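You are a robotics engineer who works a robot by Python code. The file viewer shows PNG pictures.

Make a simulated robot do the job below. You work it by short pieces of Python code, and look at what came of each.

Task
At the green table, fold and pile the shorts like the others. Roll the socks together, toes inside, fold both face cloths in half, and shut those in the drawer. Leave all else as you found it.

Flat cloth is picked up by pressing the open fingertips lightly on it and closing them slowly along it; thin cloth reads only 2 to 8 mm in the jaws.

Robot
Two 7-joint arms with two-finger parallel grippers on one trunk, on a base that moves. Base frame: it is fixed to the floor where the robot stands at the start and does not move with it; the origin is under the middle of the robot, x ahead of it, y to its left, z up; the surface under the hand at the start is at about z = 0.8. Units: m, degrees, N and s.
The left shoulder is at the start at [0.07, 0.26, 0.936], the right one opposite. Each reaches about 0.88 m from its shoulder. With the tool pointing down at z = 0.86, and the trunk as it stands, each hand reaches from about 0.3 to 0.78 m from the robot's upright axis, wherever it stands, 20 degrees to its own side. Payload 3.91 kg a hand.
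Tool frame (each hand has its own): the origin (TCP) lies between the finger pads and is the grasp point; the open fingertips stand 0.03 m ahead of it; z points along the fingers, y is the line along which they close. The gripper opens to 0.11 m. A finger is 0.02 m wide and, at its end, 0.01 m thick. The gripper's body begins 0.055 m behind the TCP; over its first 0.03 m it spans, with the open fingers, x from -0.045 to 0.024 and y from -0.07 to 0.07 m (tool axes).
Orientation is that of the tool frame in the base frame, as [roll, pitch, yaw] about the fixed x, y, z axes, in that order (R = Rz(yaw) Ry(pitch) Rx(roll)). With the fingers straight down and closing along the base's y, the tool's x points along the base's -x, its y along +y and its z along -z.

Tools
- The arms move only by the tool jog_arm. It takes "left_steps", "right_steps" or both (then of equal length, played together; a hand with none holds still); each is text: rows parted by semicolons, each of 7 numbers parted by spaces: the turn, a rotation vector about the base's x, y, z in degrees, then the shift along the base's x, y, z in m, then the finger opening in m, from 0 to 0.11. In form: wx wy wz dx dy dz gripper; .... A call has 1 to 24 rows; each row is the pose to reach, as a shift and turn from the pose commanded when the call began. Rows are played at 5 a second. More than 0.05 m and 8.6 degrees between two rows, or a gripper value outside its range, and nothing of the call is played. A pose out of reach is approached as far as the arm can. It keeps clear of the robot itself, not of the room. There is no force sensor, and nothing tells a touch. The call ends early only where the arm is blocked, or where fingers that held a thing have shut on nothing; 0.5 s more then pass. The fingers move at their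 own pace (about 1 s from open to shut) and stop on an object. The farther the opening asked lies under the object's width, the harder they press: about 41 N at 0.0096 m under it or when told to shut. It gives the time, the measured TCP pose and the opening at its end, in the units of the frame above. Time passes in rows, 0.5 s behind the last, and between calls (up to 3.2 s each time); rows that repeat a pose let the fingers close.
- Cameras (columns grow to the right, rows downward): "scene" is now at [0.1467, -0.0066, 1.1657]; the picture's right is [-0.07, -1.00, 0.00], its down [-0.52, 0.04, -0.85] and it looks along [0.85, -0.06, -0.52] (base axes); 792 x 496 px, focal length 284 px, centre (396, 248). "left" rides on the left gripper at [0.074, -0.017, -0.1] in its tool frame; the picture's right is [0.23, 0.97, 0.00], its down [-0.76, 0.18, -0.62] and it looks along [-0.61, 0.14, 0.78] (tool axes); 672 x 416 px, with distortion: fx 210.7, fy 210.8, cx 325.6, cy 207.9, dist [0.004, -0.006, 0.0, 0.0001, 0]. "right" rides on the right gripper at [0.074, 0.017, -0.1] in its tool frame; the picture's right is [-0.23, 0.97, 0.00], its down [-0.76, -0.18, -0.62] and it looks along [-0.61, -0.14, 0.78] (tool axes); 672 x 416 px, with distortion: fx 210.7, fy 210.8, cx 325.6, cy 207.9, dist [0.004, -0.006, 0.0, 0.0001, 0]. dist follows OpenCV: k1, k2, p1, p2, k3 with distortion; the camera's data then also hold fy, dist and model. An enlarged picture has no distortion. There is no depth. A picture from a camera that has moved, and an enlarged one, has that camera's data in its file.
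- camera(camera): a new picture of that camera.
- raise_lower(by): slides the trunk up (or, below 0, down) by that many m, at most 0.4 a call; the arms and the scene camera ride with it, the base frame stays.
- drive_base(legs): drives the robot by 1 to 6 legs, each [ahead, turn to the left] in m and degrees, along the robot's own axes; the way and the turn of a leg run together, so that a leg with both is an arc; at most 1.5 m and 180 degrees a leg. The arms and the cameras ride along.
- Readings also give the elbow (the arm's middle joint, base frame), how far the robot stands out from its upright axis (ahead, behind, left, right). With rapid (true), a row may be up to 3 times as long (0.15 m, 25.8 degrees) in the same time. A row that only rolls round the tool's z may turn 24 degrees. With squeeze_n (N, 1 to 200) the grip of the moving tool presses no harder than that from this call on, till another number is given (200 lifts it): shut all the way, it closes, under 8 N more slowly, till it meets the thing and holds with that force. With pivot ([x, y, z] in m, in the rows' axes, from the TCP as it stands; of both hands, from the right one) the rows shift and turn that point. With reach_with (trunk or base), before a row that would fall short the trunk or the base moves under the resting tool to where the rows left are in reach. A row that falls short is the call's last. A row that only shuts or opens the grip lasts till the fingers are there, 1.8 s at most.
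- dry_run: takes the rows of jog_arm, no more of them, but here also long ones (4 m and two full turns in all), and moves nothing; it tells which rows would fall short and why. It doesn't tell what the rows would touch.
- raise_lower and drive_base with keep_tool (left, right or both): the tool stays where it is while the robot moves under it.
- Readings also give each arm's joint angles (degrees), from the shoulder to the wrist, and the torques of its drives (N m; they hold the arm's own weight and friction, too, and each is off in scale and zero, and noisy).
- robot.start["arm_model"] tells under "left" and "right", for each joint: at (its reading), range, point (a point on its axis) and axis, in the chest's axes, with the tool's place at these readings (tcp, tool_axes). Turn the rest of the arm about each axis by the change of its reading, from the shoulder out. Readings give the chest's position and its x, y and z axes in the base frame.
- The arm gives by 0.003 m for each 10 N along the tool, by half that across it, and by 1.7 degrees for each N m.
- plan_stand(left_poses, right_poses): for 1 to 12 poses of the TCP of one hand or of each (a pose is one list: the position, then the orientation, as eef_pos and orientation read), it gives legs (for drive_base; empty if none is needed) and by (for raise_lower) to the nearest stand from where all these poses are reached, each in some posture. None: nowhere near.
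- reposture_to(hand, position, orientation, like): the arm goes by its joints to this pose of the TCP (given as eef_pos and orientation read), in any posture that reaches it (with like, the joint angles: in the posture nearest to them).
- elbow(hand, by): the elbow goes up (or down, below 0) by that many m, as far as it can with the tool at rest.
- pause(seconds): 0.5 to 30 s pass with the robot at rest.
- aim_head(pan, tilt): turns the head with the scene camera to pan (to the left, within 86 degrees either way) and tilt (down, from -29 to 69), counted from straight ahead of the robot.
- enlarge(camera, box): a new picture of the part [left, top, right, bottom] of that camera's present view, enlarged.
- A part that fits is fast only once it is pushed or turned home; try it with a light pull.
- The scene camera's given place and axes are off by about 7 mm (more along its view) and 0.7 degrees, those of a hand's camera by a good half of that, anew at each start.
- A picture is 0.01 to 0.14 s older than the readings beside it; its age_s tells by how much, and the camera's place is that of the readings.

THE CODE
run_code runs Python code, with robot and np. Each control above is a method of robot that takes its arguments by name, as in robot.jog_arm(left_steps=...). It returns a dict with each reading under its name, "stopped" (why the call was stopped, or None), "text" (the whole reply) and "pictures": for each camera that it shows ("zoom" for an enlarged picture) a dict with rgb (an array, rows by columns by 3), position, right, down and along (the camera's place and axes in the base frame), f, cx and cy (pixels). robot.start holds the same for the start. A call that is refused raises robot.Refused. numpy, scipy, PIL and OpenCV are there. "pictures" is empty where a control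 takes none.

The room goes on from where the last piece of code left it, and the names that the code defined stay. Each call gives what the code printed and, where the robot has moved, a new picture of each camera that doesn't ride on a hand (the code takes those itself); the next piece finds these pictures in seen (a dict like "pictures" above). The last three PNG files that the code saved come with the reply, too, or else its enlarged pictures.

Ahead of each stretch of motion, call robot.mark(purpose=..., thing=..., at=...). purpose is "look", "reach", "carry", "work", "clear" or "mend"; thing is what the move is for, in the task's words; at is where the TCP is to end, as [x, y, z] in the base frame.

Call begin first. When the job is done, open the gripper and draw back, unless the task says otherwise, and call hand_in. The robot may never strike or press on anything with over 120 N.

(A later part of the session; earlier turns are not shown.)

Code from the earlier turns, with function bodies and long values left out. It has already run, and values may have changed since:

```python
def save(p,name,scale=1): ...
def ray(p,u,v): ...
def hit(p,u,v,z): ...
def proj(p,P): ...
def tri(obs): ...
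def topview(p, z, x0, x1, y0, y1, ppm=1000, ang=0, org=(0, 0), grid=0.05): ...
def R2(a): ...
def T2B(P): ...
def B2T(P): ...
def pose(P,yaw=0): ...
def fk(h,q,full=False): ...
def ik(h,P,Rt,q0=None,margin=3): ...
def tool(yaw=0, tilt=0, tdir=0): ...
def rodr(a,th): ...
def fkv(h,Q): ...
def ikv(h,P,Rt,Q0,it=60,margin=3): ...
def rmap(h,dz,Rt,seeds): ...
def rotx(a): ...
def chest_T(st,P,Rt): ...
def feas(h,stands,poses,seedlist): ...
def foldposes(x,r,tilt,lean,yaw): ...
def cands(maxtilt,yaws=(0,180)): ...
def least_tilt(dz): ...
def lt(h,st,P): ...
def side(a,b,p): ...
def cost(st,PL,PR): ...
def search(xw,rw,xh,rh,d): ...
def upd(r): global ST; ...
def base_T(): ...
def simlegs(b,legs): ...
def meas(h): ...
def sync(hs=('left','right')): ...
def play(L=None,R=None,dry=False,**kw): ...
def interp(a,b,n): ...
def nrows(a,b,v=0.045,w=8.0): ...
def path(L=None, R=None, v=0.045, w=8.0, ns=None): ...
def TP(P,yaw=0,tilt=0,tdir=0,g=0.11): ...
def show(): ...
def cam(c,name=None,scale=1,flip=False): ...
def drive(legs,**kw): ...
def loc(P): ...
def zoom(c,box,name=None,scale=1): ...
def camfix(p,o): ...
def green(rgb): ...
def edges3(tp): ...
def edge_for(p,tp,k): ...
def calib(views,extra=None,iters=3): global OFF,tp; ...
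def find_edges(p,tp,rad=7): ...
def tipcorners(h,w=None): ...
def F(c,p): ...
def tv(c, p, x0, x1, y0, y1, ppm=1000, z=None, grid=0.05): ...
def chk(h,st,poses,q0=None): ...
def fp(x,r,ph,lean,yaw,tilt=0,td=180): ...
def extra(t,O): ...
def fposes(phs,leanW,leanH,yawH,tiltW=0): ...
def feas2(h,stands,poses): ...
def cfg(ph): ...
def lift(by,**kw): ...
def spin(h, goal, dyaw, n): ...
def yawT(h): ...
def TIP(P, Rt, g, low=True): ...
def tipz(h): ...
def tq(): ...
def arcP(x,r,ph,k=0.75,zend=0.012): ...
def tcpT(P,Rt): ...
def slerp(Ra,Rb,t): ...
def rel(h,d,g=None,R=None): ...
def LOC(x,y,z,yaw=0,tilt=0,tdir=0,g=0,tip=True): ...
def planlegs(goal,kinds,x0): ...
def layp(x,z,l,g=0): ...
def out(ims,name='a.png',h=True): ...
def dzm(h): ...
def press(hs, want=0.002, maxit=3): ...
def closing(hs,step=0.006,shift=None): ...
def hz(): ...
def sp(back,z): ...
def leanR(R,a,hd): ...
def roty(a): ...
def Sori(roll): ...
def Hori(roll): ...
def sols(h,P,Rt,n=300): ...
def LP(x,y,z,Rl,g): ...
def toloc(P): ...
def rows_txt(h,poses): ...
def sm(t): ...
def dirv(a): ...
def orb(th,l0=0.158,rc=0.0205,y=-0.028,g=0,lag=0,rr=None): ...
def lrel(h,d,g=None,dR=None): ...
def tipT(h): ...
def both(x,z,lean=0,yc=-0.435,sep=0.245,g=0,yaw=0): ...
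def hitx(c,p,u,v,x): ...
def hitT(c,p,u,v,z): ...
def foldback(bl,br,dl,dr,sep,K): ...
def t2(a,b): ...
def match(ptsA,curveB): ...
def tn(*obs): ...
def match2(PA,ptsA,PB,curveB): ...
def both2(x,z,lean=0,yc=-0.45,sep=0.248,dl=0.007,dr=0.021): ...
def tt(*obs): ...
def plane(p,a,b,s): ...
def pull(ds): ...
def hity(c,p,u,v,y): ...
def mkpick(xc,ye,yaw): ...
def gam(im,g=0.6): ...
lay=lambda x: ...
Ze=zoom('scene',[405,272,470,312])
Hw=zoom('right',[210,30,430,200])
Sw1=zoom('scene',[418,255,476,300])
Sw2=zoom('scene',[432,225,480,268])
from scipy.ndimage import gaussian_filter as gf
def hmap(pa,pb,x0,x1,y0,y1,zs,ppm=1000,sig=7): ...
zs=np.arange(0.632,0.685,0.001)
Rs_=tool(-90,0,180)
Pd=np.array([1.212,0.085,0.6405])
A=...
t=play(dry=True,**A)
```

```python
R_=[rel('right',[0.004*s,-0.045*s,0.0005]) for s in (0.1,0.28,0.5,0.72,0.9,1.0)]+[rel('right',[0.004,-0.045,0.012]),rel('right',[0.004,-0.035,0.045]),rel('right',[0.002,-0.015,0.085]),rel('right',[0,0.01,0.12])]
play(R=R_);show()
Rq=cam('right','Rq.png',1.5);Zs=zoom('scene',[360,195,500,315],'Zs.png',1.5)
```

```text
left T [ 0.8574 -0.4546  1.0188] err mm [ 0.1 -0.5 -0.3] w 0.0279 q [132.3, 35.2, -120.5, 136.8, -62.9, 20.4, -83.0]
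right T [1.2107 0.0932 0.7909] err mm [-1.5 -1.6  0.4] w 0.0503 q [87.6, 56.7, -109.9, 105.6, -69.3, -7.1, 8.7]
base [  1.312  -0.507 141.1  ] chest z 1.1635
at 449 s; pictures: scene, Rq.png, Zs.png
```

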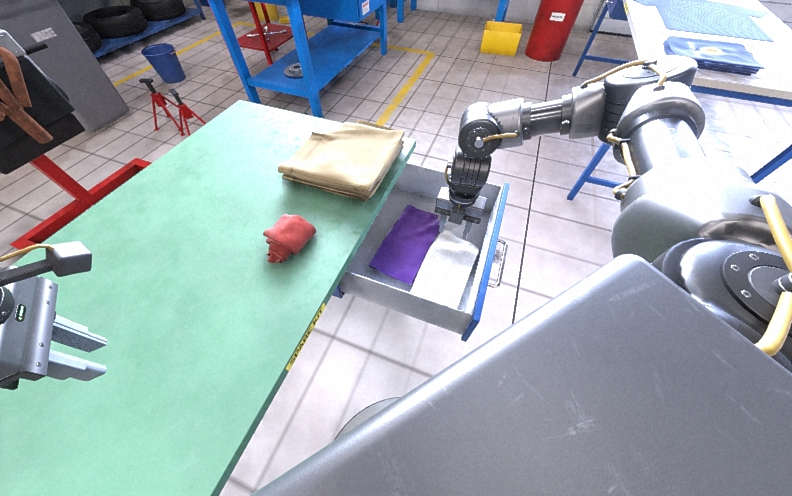

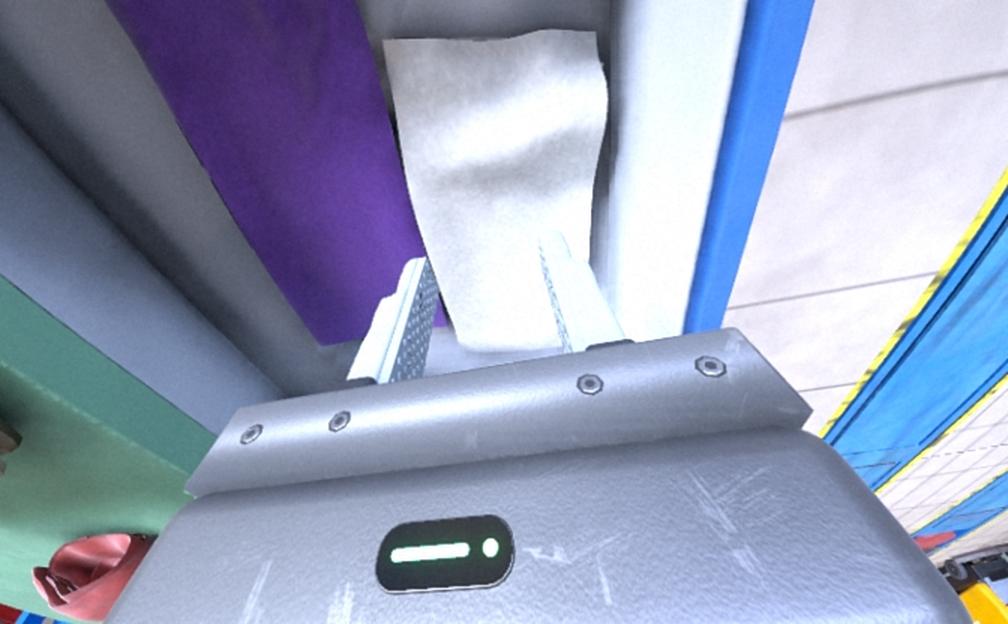

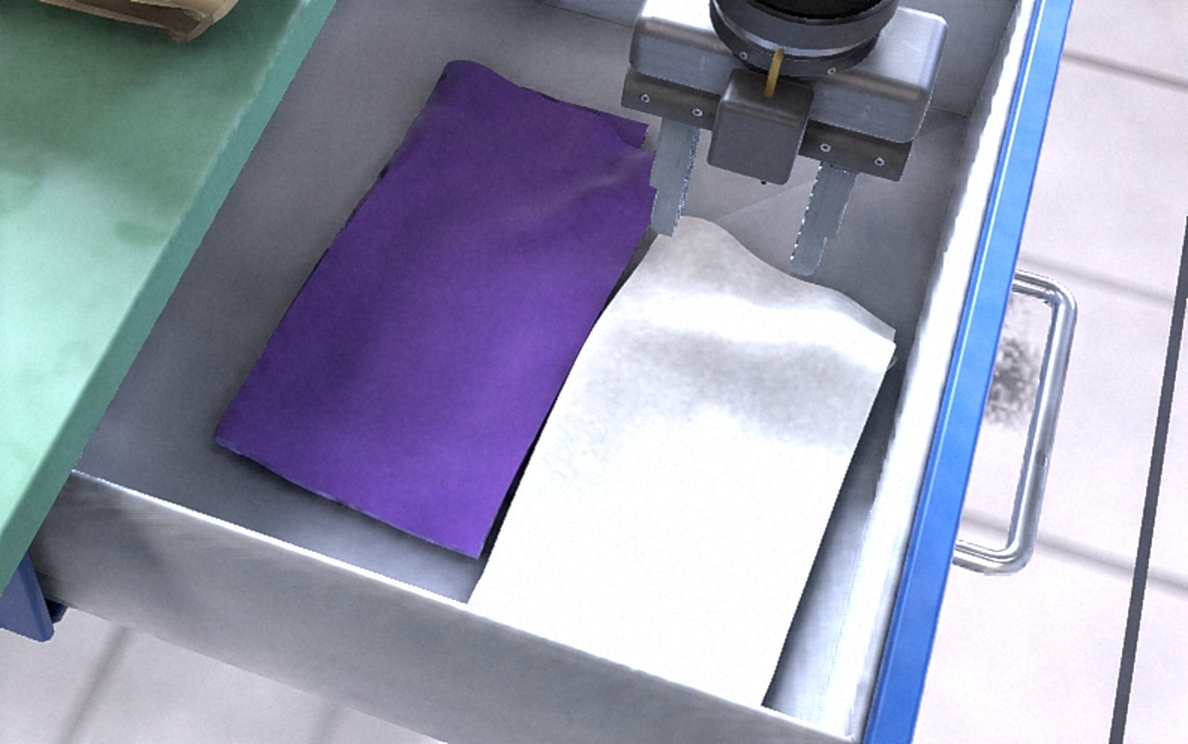

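```python
Hw=zoom('right',[240,5,420,160]);Sw2=zoom('scene',[428,232,480,276]);Z1=zoom('right',[330,5,420,75],'Zb.png',1.4)
Hm,Cm=hmap(('scene',Sw2),('right',Hw),1.14,1.31,0.02,0.22,zs,sig=5)
print('y    ',' '.join('%4d'%round(y*1000) for y in np.arange(0.03,0.22,0.01)))
for i in range(20,170,12): print('%.3f'%(1.14+i/1000),' '.join(('%4d'%round((Hm[i,j]-0.635)*1000) if Cm[i,j]>0.5 else '   .') for j in range(10,200,10)))
out([Sw2['rgb'],Hw['rgb']],'Za.png')
```

```text
y       30   40   50   60   70   80   90  100  110  120  130  140  150  160  170  180  190  200  210
1.160    .    .    .    .   13   13   13   14   14   28   22   21   16   10   -1   -3    .    .    .
1.172    .    .    .    .   34   12   13   14   15   50   49   34   30   15   -2   -3    .    .    .
1.184    .    .    .    .   10   11   12   13   16   17   17   17   17   19   20    .    .    .   -3
1.196    .    .    .   10   10   10   12   15   22   22   19   19   18   21   22   21    .    .    4
1.208    .    .    .    9   10   11   12   16   26   26   30   19   19   20    .    .    .   13   14
1.220    .    .    .    9   10   11   12   31   28   27   18   19   19   19    .   14    .   23   23
1.232   -1   -1    .    9   10   11    .   28   29   30   23    .   19   16   13   13   34   33    .
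1.244    5    6    9   10   11   12   13    .   30   31   28    .    .    .   12    .   43   43    .
1.256   12   13   13    .   11   12   16    .   30   32   30    .   23    .   12    .   -3    .    .
1.268   19   19   19    .   12   13   16   21   28   32   32   26    .    .   12   -3   -3    .    .
1.280   25    .   20   14   12   13   16   22   29   31   33   22    .    .   -3    .    .    .    .
1.292   34    .    .   15   12   13   16   21   27   30   31   22   12    .    .    .    .    .    .
1.304   40    .    .   23    7    9   14   19   23   25   25   24   15   12    .    .    .    .    .
at 449 s; pictures: Zb.png, Za.png
```

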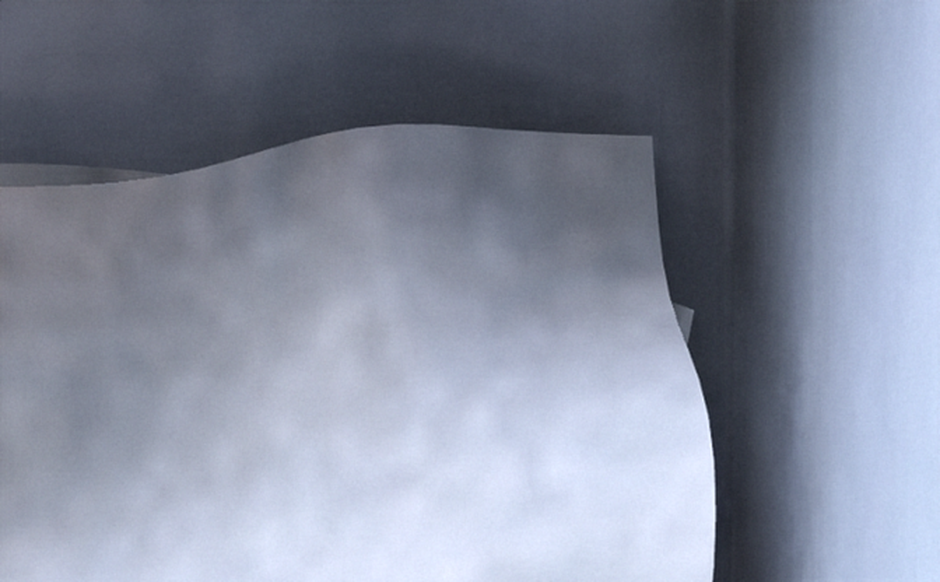

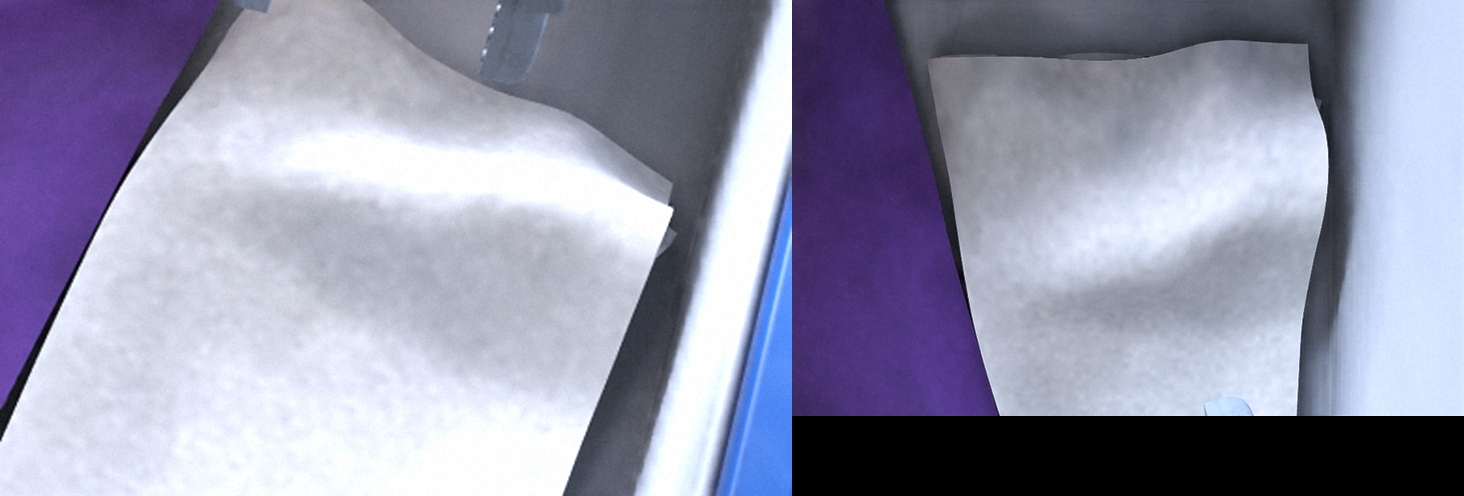

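```python
out([tv('right',Hw,1.14,1.32,0.08,0.22,3500,z=0.64,grid=0.01),tv('right',Hw,1.14,1.32,0.08,0.22,3500,z=0.652,grid=0.01),tv('scene',Sw2,1.14,1.32,0.08,0.22,3500,z=0.652,grid=0.01)],'Ctv.png')
print(hitT('right',Rq,465/1.5,347/1.5,0.642),hitT('right',Rq,540/1.5,350/1.5,0.64))
```

```text
[ 1.1501224  -0.06650439  0.642     ] [ 1.22928063 -0.09254954  0.64      ]
at 449 s; pictures: Ctv.png
```

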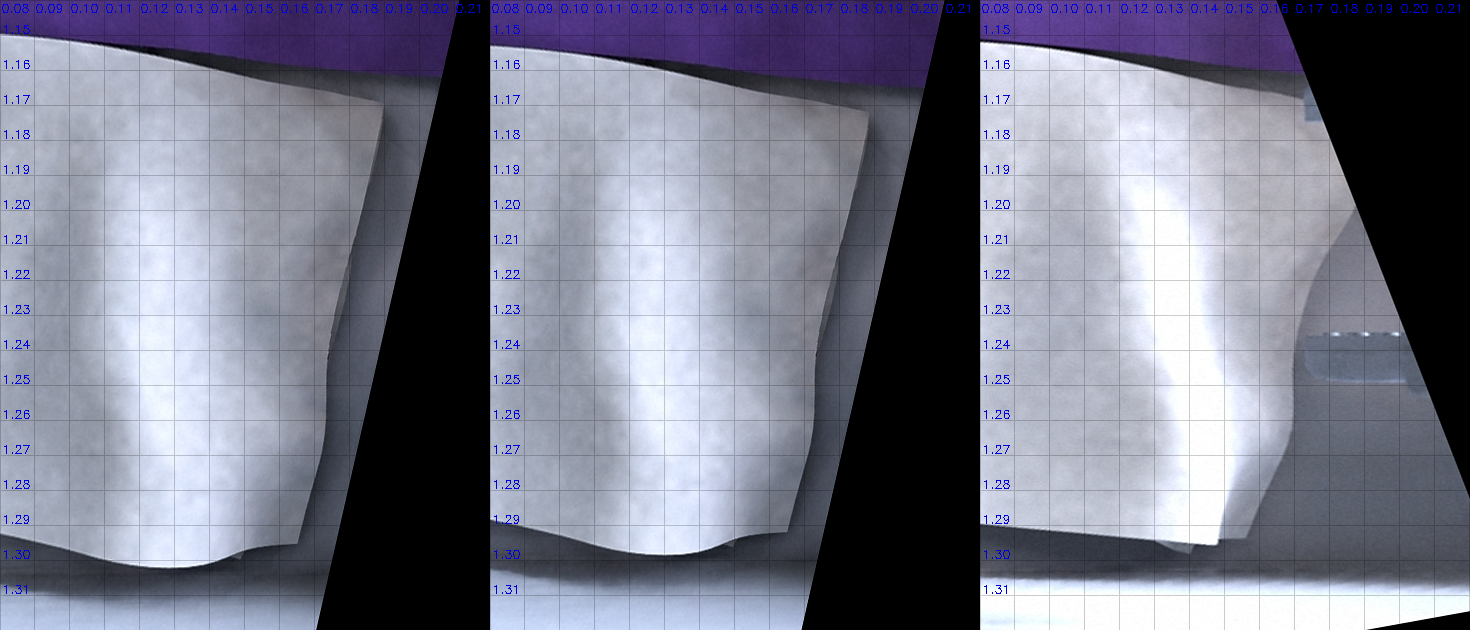

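```python
Rt=tool(-11,7,259);Pp=np.array([1.226,0.1635,0.6345]);nv=R2(79)@np.array([1.,0,0])
A=path(None,[TIP(Pp+[-0.004,-0.01,0.075],tool(-30,5,259),0.046),TIP(Pp+[0,0,0.03],Rt,0.046),TIP(Pp,Rt,0.046)],v=[0.045,0.03,0.01]);t=play(dry=True,**A);print(len(A['R']),t[:200])
if 'fall short:' not in t:
    robot.mark(purpose='mend',thing='white face cloth',at=list(map(float,A['R'][-1][0])))
    play(**A);print(dzm('right'));press(['right'],maxit=2);print(dzm('right'))
    ZR0=zoom('right',[200,40,480,260],'ZR0.png',1.2)
    closing(['right'],step=0.005,shift={'right':-nv*0.012});show()
    ZR=zoom('right',[200,40,480,260],'ZR.png',1.3);Zs=zoom('scene',[410,205,500,285],'Zs.png',1.3)
```

```text
14 every row is in reach
0.001501927118390478
0.001501927118390478
left T [ 0.8573 -0.455   1.0188] err mm [-0.1 -0.9 -0.3] w 0.0279 q [132.4, 35.3, -120.5, 136.8, -62.9, 20.5, -83.0]
right T [1.2222 0.1544 0.6705] err mm [-2.3 -0.6  2.2] w 0.0099 q [77.4, 49.6, -121.4, 74.8, -48.5, 9.1, -89.9]
base [  1.312  -0.507 141.1  ] chest z 1.1627
at 454 s; pictures: scene, ZR0.png, ZR.png, Zs.png
```

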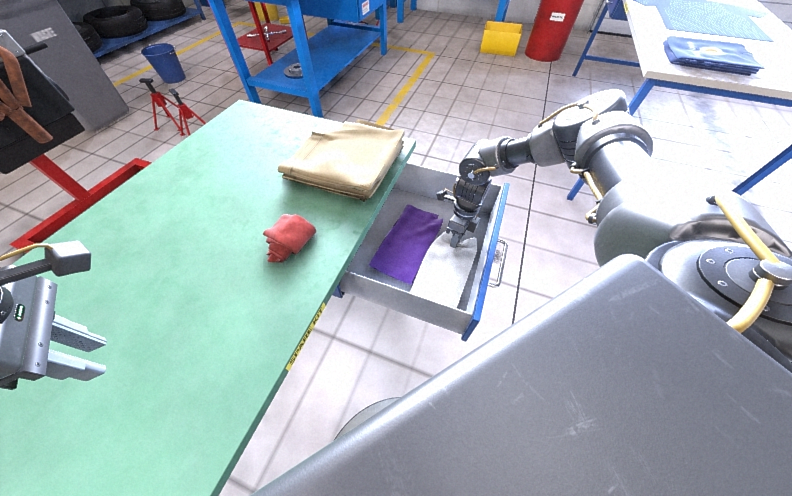

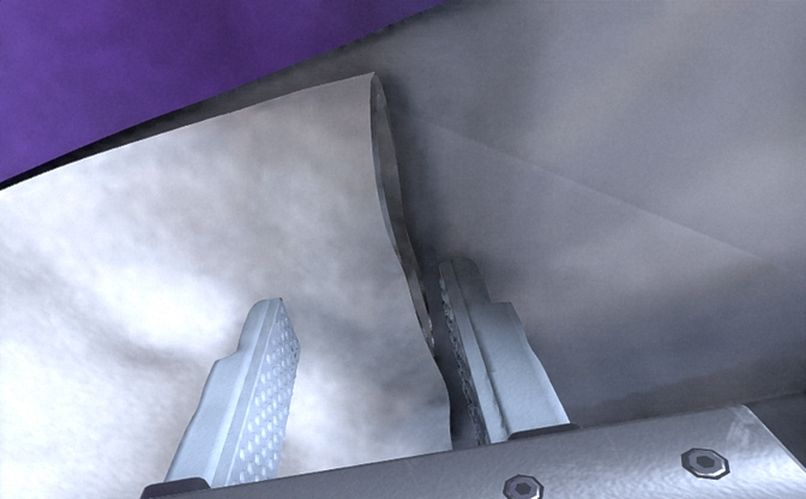

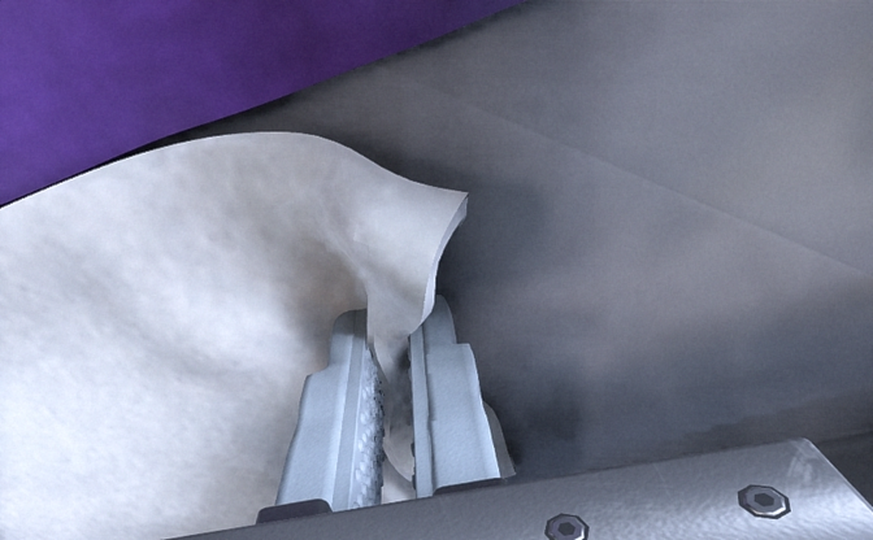

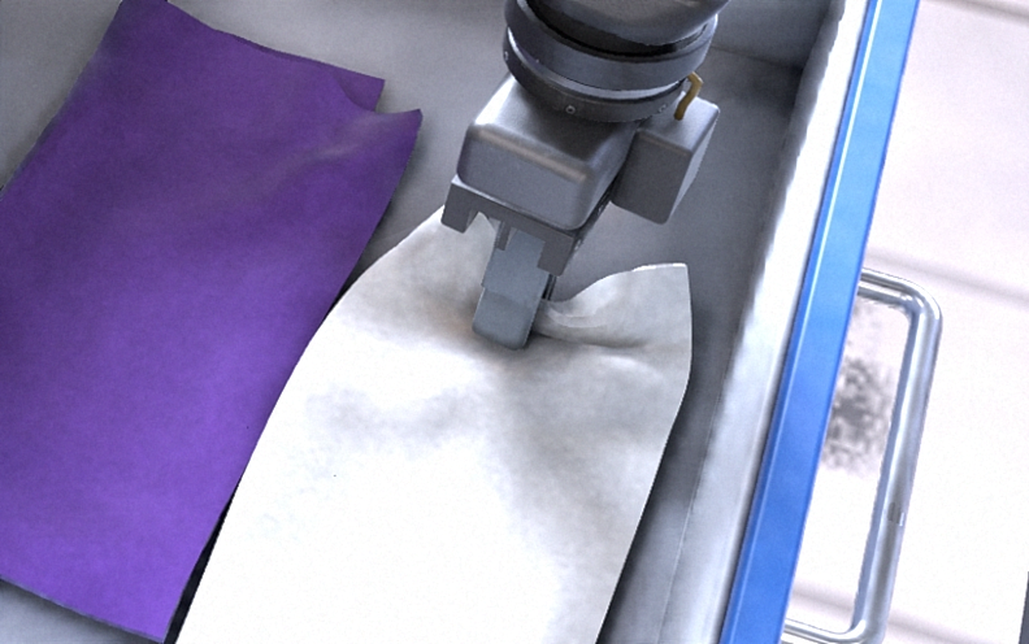

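```python
A=path(None,[TIP([1.224,0.15,0.665],tool(-9,10,261),0,False),TIP([1.226,0.145,0.735],tool(-5,22,265),0,False)],v=[0.014,0.022]);print(play(dry=True,**A));play(**A);show()
Rq=cam('right','Rq.png',1.5);Zs=zoom('scene',[385,195,505,315],'Zs.png',1.5)
```

```text
every row is in reach
left T [ 0.8571 -0.4546  1.0187] err mm [-0.2 -0.5 -0.4] w 0.0279 q [132.3, 35.3, -120.5, 136.8, -62.9, 20.4, -83.0]
right T [1.2257 0.1551 0.7633] err mm [-1.4 -0.9  0.5] w 0.0075 q [88.7, 51.5, -124.5, 72.2, -59.7, 31.1, -101.5]
base [  1.312  -0.507 141.1  ] chest z 1.1631
at 456 s; pictures: scene, Rq.png, Zs.png
```

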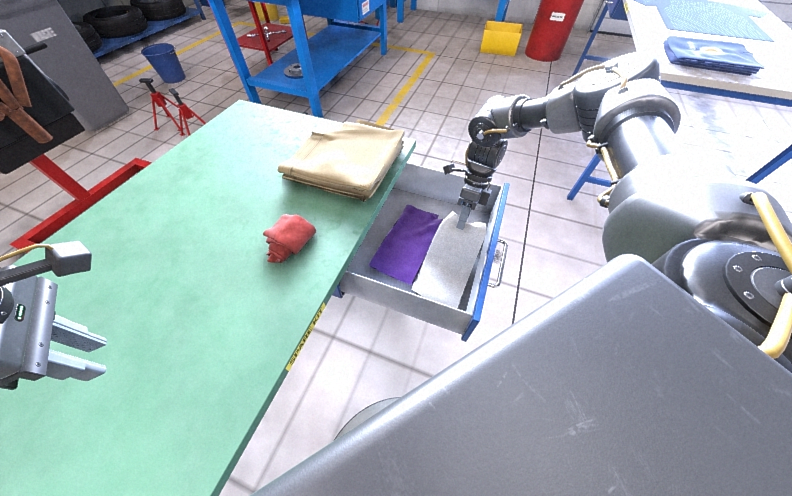

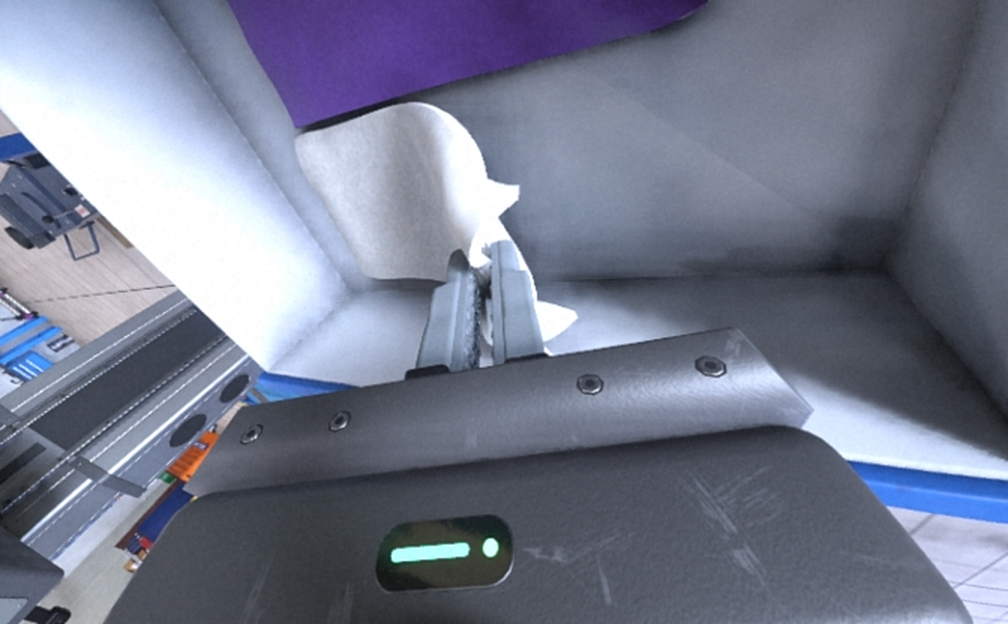

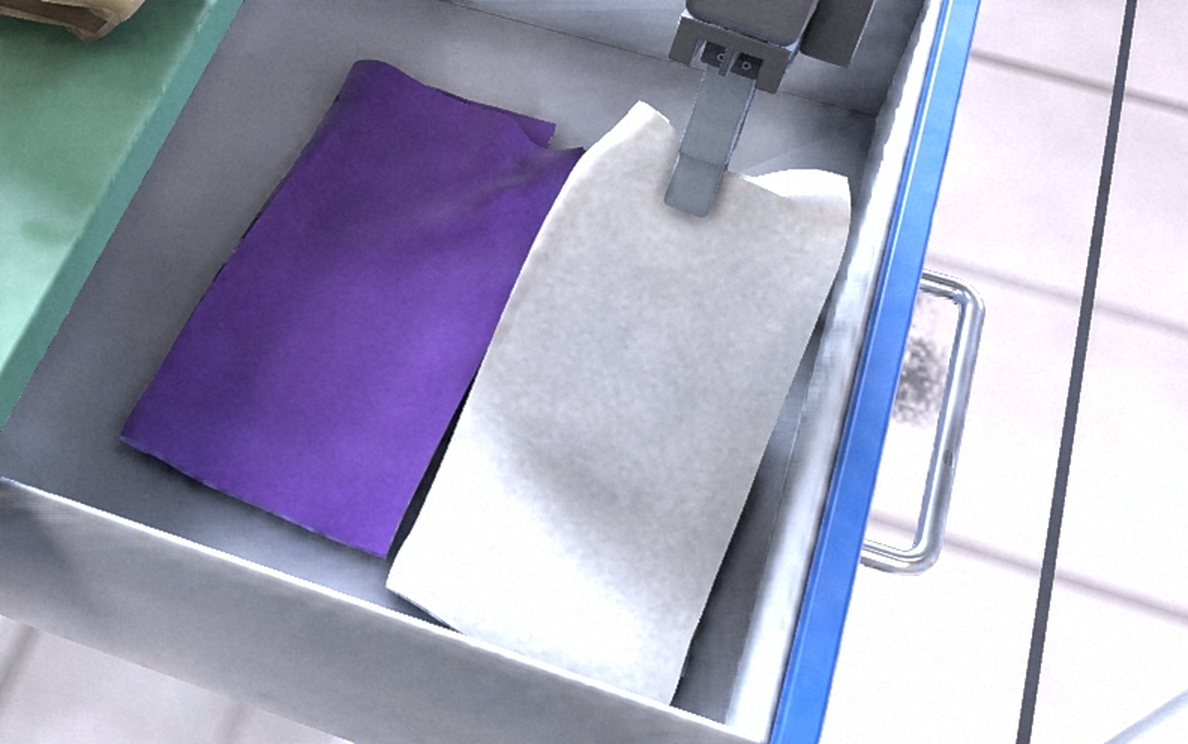

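```python
Rp=[TIP([1.229,0.172,0.708],tool(-5,24,265),0,False),TIP([1.231,0.194,0.678],tool(-5,26,265),0,False),TIP([1.232,0.202,0.678],tool(-5,22,265),0.05,False),TIP([1.232,0.208,0.70],tool(-5,16,265),0.06,False),TIP([1.222,0.18,0.77],tool(-25,8,265),0.07,False),TIP([1.20,0.14,0.80],tool(-55,2,265),0.08,False)]
A=path(None,Rp,v=[0.02,0.02,0.02,0.015,0.04,0.045],ns=[0,0,3,0,0,0]);t=play(dry=True,**A);print(len(A['R']),t[:250])
if 'fall short:' not in t:
    play(**A);show()
    Rq=cam('right','Rq.png',1.5);Zs=zoom('scene',[385,195,505,315],'Zs.png',1.5)
    out([tv('right',Rq,1.1,1.32,-0.12,0.3,2000,z=0.643,grid=0.02),tv('scene',Zs,1.1,1.32,-0.12,0.3,2000,z=0.643,grid=0.02)],'Ctv.png',h=False)
```

```text
16 every row is in reach
left T [ 0.8572 -0.4548  1.0188] err mm [-0.1 -0.7 -0.3] w 0.0279 q [132.3, 35.2, -120.5, 136.8, -62.9, 20.4, -83.0]
right T [1.1988 0.1398 0.831 ] err mm [-1.4 -1.   1. ] w 0.0801 q [93.5, 56.1, -110.1, 95.9, -72.5, 1.9, -34.5]
base [  1.312  -0.507 141.1  ] chest z 1.1635
at 460 s; pictures: scene, Rq.png, Zs.png, Ctv.png
```

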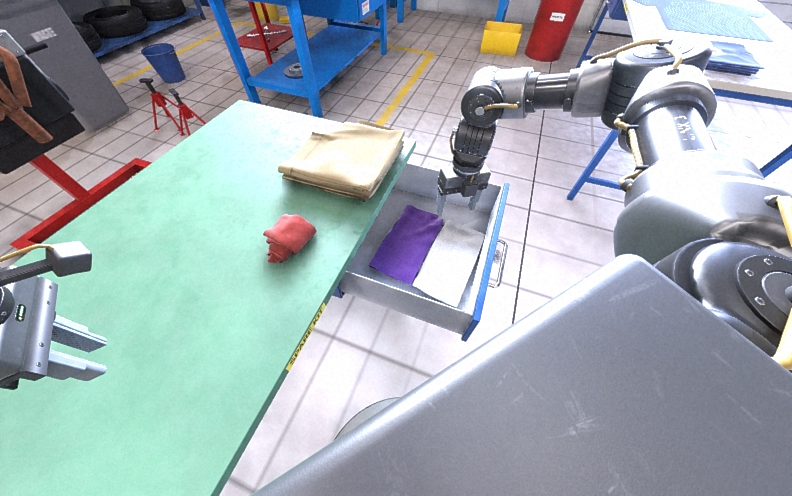

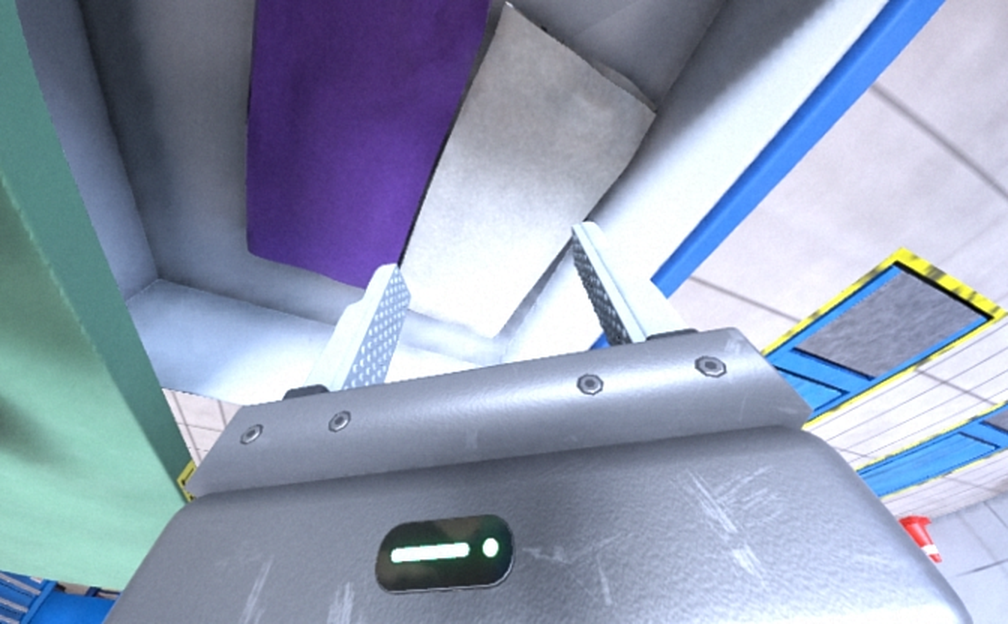

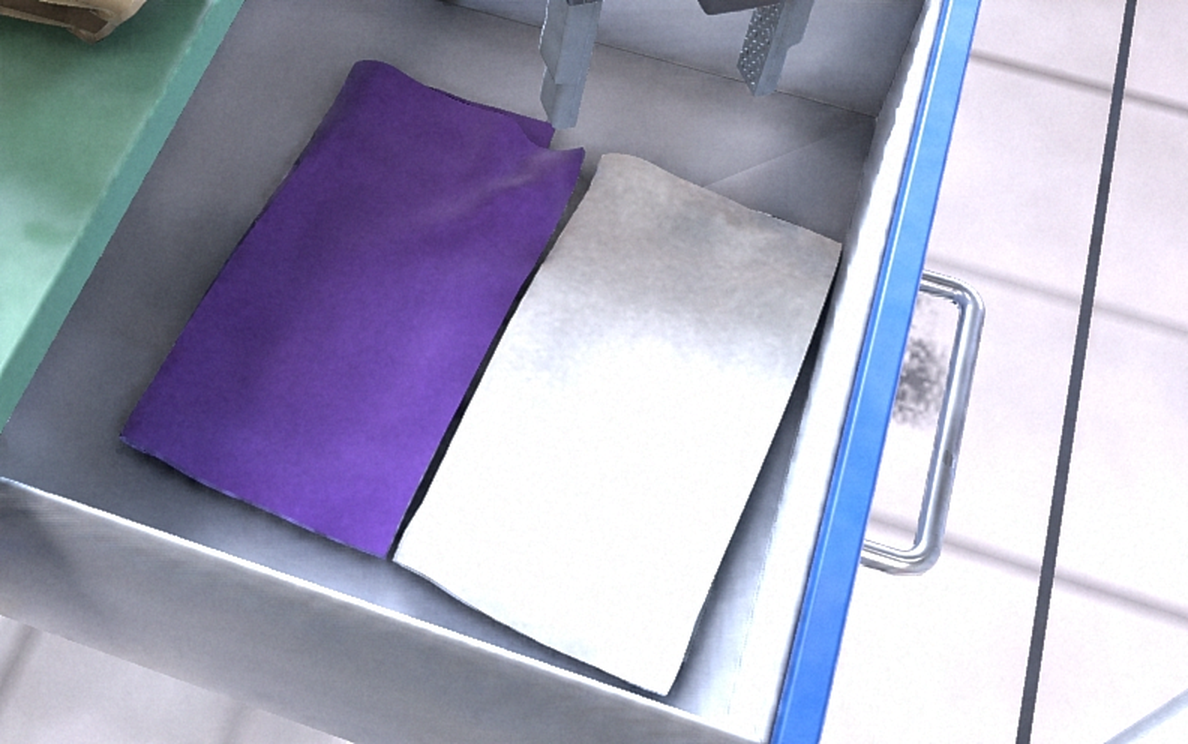

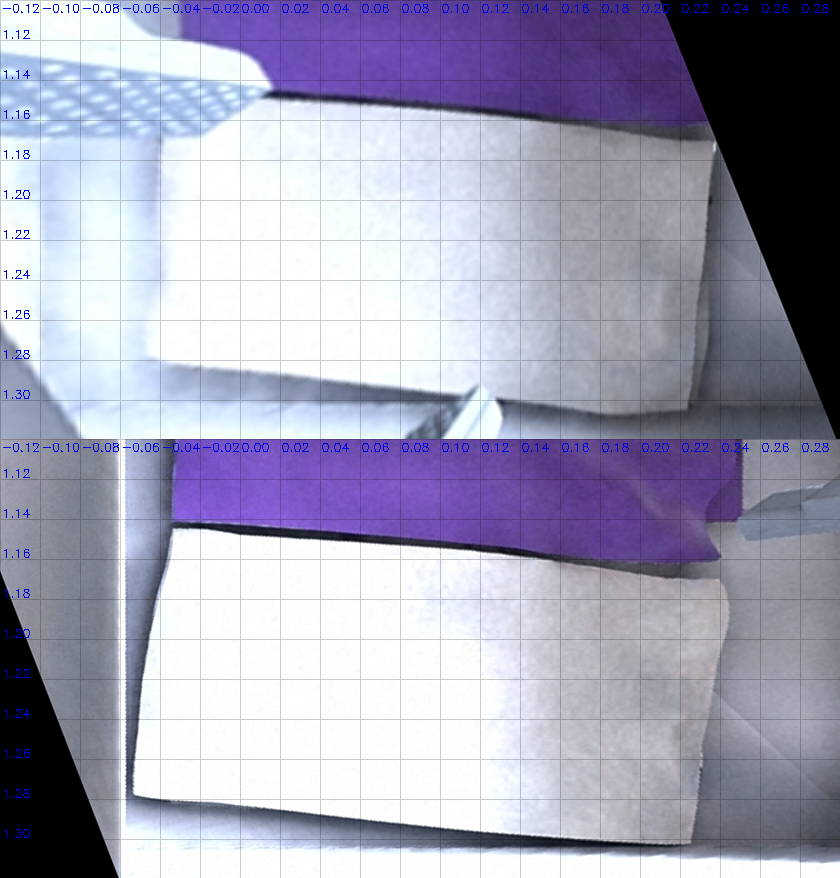

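```python
Rp=[TIP([1.08,0.03,0.87],tool(-70,4,180),0.095),TIP([0.96,-0.045,0.915],tool(-85,10,180),0.105),TIP([0.865,-0.075,0.905],tool(-90,12,180),0.11)]
A=path(None,Rp);t=play(dry=True,**A);print(len(A['R']),t[:250])
if 'fall short:' not in t:
    robot.mark(purpose='reach',thing='rolled socks',at=list(map(float,Rp[-1][0])))
    play(**A);show()
    Rq=cam('right','Rq.png',1.3);ZR=zoom('right',[210,70,450,260],'ZR.png',1.5);Zs=zoom('scene',[240,190,340,280],'Zs.png',1.3)
```

```text
11 every row is in reach
left T [ 0.8574 -0.4544  1.0189] err mm [ 0.1 -0.3 -0.2] w 0.0279 q [132.4, 35.3, -120.5, 136.8, -62.9, 20.5, -83.0]
right T [ 0.8703 -0.0763  0.9477] err mm [-1.1 -1.2 -0.2] w 0.1081 q [103.4, 9.2, -106.1, 79.0, -68.3, 9.5, 32.9]
base [  1.312  -0.507 141.1  ] chest z 1.1629
at 462 s; pictures: scene, Rq.png, ZR.png, Zs.png
```

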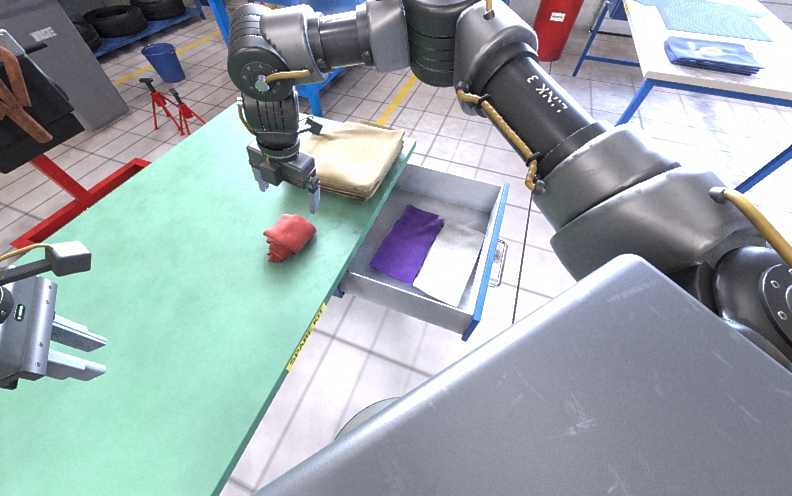

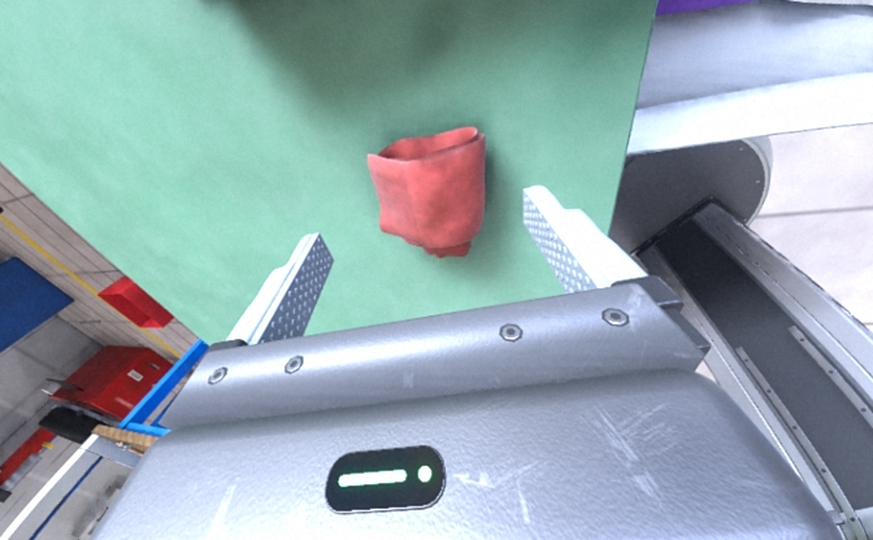

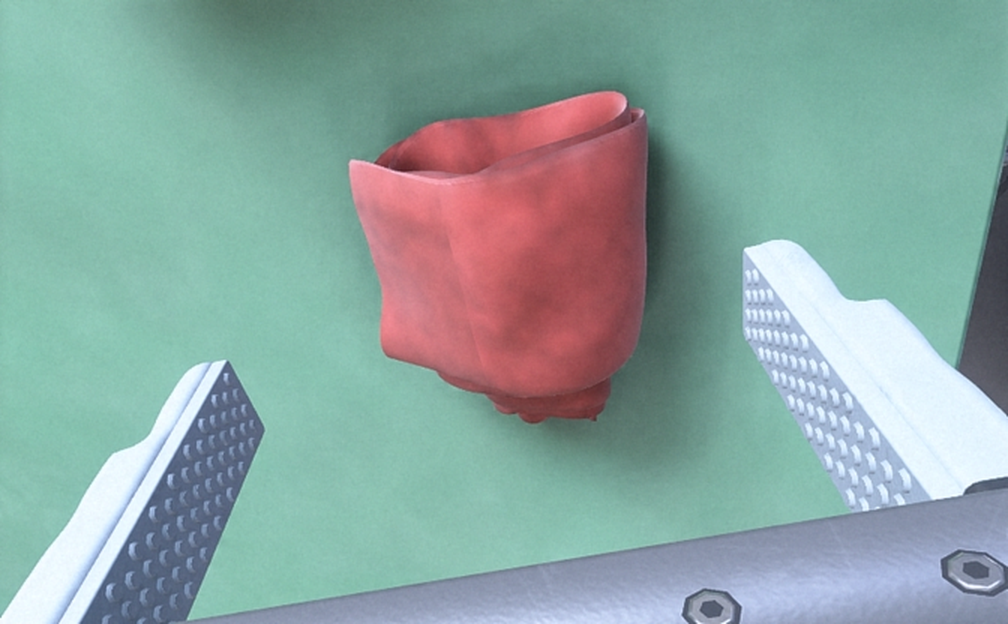

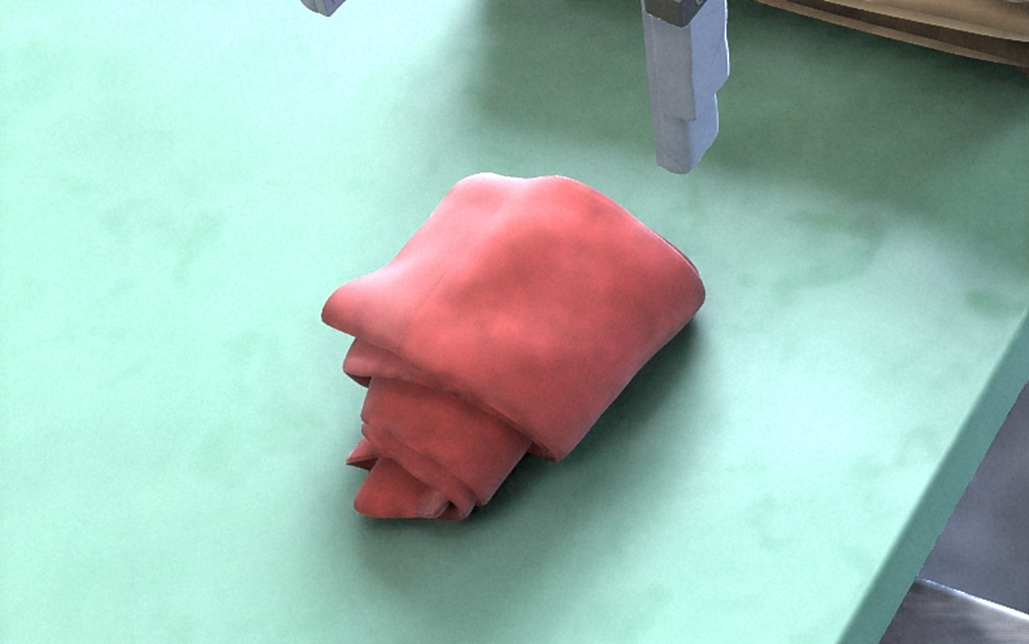

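```python
Sx=F('scene',Zs);Hx=F('right',ZR)
for n,a,b in [('cuff -y corner',(322,316),(385,355)),('cuff +y corner',(470,176),(351,161)),('outer +x -y',(560,455),(632,358)),('outer +x +y',(705,295),(645,112))]: print(n,tt((Sx,a,1.3),(Hx,b,1.5)))
zs2=np.arange(0.80,0.89,0.001)
def hmap2(pa,pb,x0,x1,y0,y1,zs,ppm=1500,sig=9):
    sc=[]
    for z in zs:
        o=[]
        for c,p in (pa,pb):
            im=tv(c,p,x0,x1,y0,y1,ppm,z=z,grid=0).astype(float).sum(2);im=gf(im,1.5)-gf(im,5);im=np.clip(im,-8,8);o.append(im)
        a,b=o;sc.append(gf(a*b,sig)/np.sqrt(gf(a*a,sig)*gf(b*b,sig)+1e-3))
    sc=np.array(sc);return zs[sc.argmax(0)],sc.max(0)
Hm,Cm=hmap2(('scene',Zs),('right',ZR),0.78,0.91,-0.19,-0.03,zs2)
print('y    ',' '.join('%4d'%round(y*1000) for y in np.arange(-0.18,-0.035,0.01)))
for i in range(15,190,12): print('%.3f'%(0.78+i/1500),' '.join(('%4d'%round((Hm[i,j]-0.8)*1000) if Cm[i,j]>0.55 else '   .') for j in range(15,230,15)))
out([tv('right',ZR,0.78,0.91,-0.19,-0.03,3500,z=0.835,grid=0.01),tv('scene',Zs,0.78,0.91,-0.19,-0.03,3500,z=0.835,grid=0.01)],'Ctv.png')
```

```text
cuff -y corner (array([ 0.792 , -0.1281,  0.8274]), array([0.0001, 0.0001]))
cuff +y corner (array([ 0.8038, -0.0575,  0.8276]), array([0.0012, 0.0012]))
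outer +x -y (array([ 0.8866, -0.1439,  0.818 ]), array([0.0035, 0.0035]))
outer +x +y (array([ 0.8957, -0.0639,  0.8106]), array([0., 0.]))
y     -180 -170 -160 -150 -140 -130 -120 -110 -100  -90  -80  -70  -60  -50  -40
0.790    .    .    .    .    .   28   32    .    .    .    .    .    .    .    .
0.798    .    .    .    .   28   29   32    .    .    .   32   32   31   76    .
0.806    1    .    .   26   30   31    .    .    .    .   33   34    .    .    .
0.814    3   15   28   27    .    .    .    .    .    .    .    .    .    .    .
0.822   15   24   24   28    .    .    .    .    .    .    .    .    .    .    .
0.830   33   15   21    .    .    .    .    .    .    .    .    .   19    .    .
0.838    .    .    .    .    .    .   47   49   50   50   49    .   20    .    .
0.846    .    .    .    .   43   45   48   49   51   52   51    .    .    .    .
0.854    .    .    .   44   44   46   47   49   51   52   52   52    .    .    .
0.862    8    .    .    .    .   45   46   47   50   51   50   51    .    .    .
0.870    .    .    .    .    .    .   44    .    .    .   46    .    .    .    .
0.878    3    .    .    .    .    .    .    .    .    .    .    .    .    .    .
0.886    2    .    .    .    .    .   12   12   12    .    .    .    .    .    .
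0.894    2    1    0    .    .   11   12   12   12   11   10    .    .    .    .
0.902    2    2    1    2   21    .    0    0    0    0   10   17    .   82   24
at 462 s; pictures: Ctv.png
```

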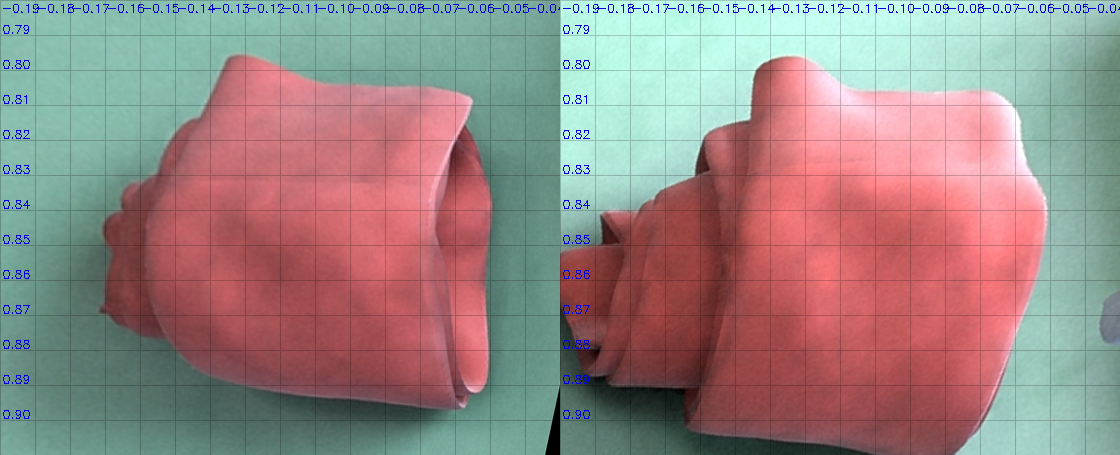

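```python
Rg=tool(-94,0,180);Pg=np.array([0.855,-0.103,0.8035])
A=path(None,[TIP(Pg+[0,0.004,0.05],Rg,0.102),TIP(Pg,Rg,0.102)],v=[0.035,0.016])
A['R']+=[TIP(Pg+[-0.002*k/5,0,0],Rg,g) for k,g in enumerate((0.09,0.078,0.066,0.054,0.04,0.025))]
t=play(dry=True,**A);print(len(A['R']),t[:200])
if 'fall short:' not in t:
    robot.mark(purpose='reach',thing='rolled socks',at=list(map(float,A['R'][-1][0])))
    play(**A);play(R=[rel('right',[0,0,0],0.0)],squeeze_n=12);show()
    Rq=cam('right','Rq.png',1.3);ZR=zoom('right',[210,50,450,260],'ZR.png',1.4);Zs=zoom('scene',[240,190,340,280],'Zs.png',1.3)
```

```text
13 every row is in reach
left T [ 0.8571 -0.4547  1.0187] err mm [-0.2 -0.6 -0.4] w 0.0279 q [132.4, 35.3, -120.5, 136.8, -62.9, 20.4, -83.0]
right T [ 0.8515 -0.1045  0.8343] err mm [-1.7 -1.3  0.8] w 0.0252 q [93.2, -7.1, -118.0, 54.0, -68.2, 18.9, 29.2]
base [  1.312  -0.507 141.1  ] chest z 1.163
at 469 s; pictures: scene, Rq.png, ZR.png, Zs.png
```

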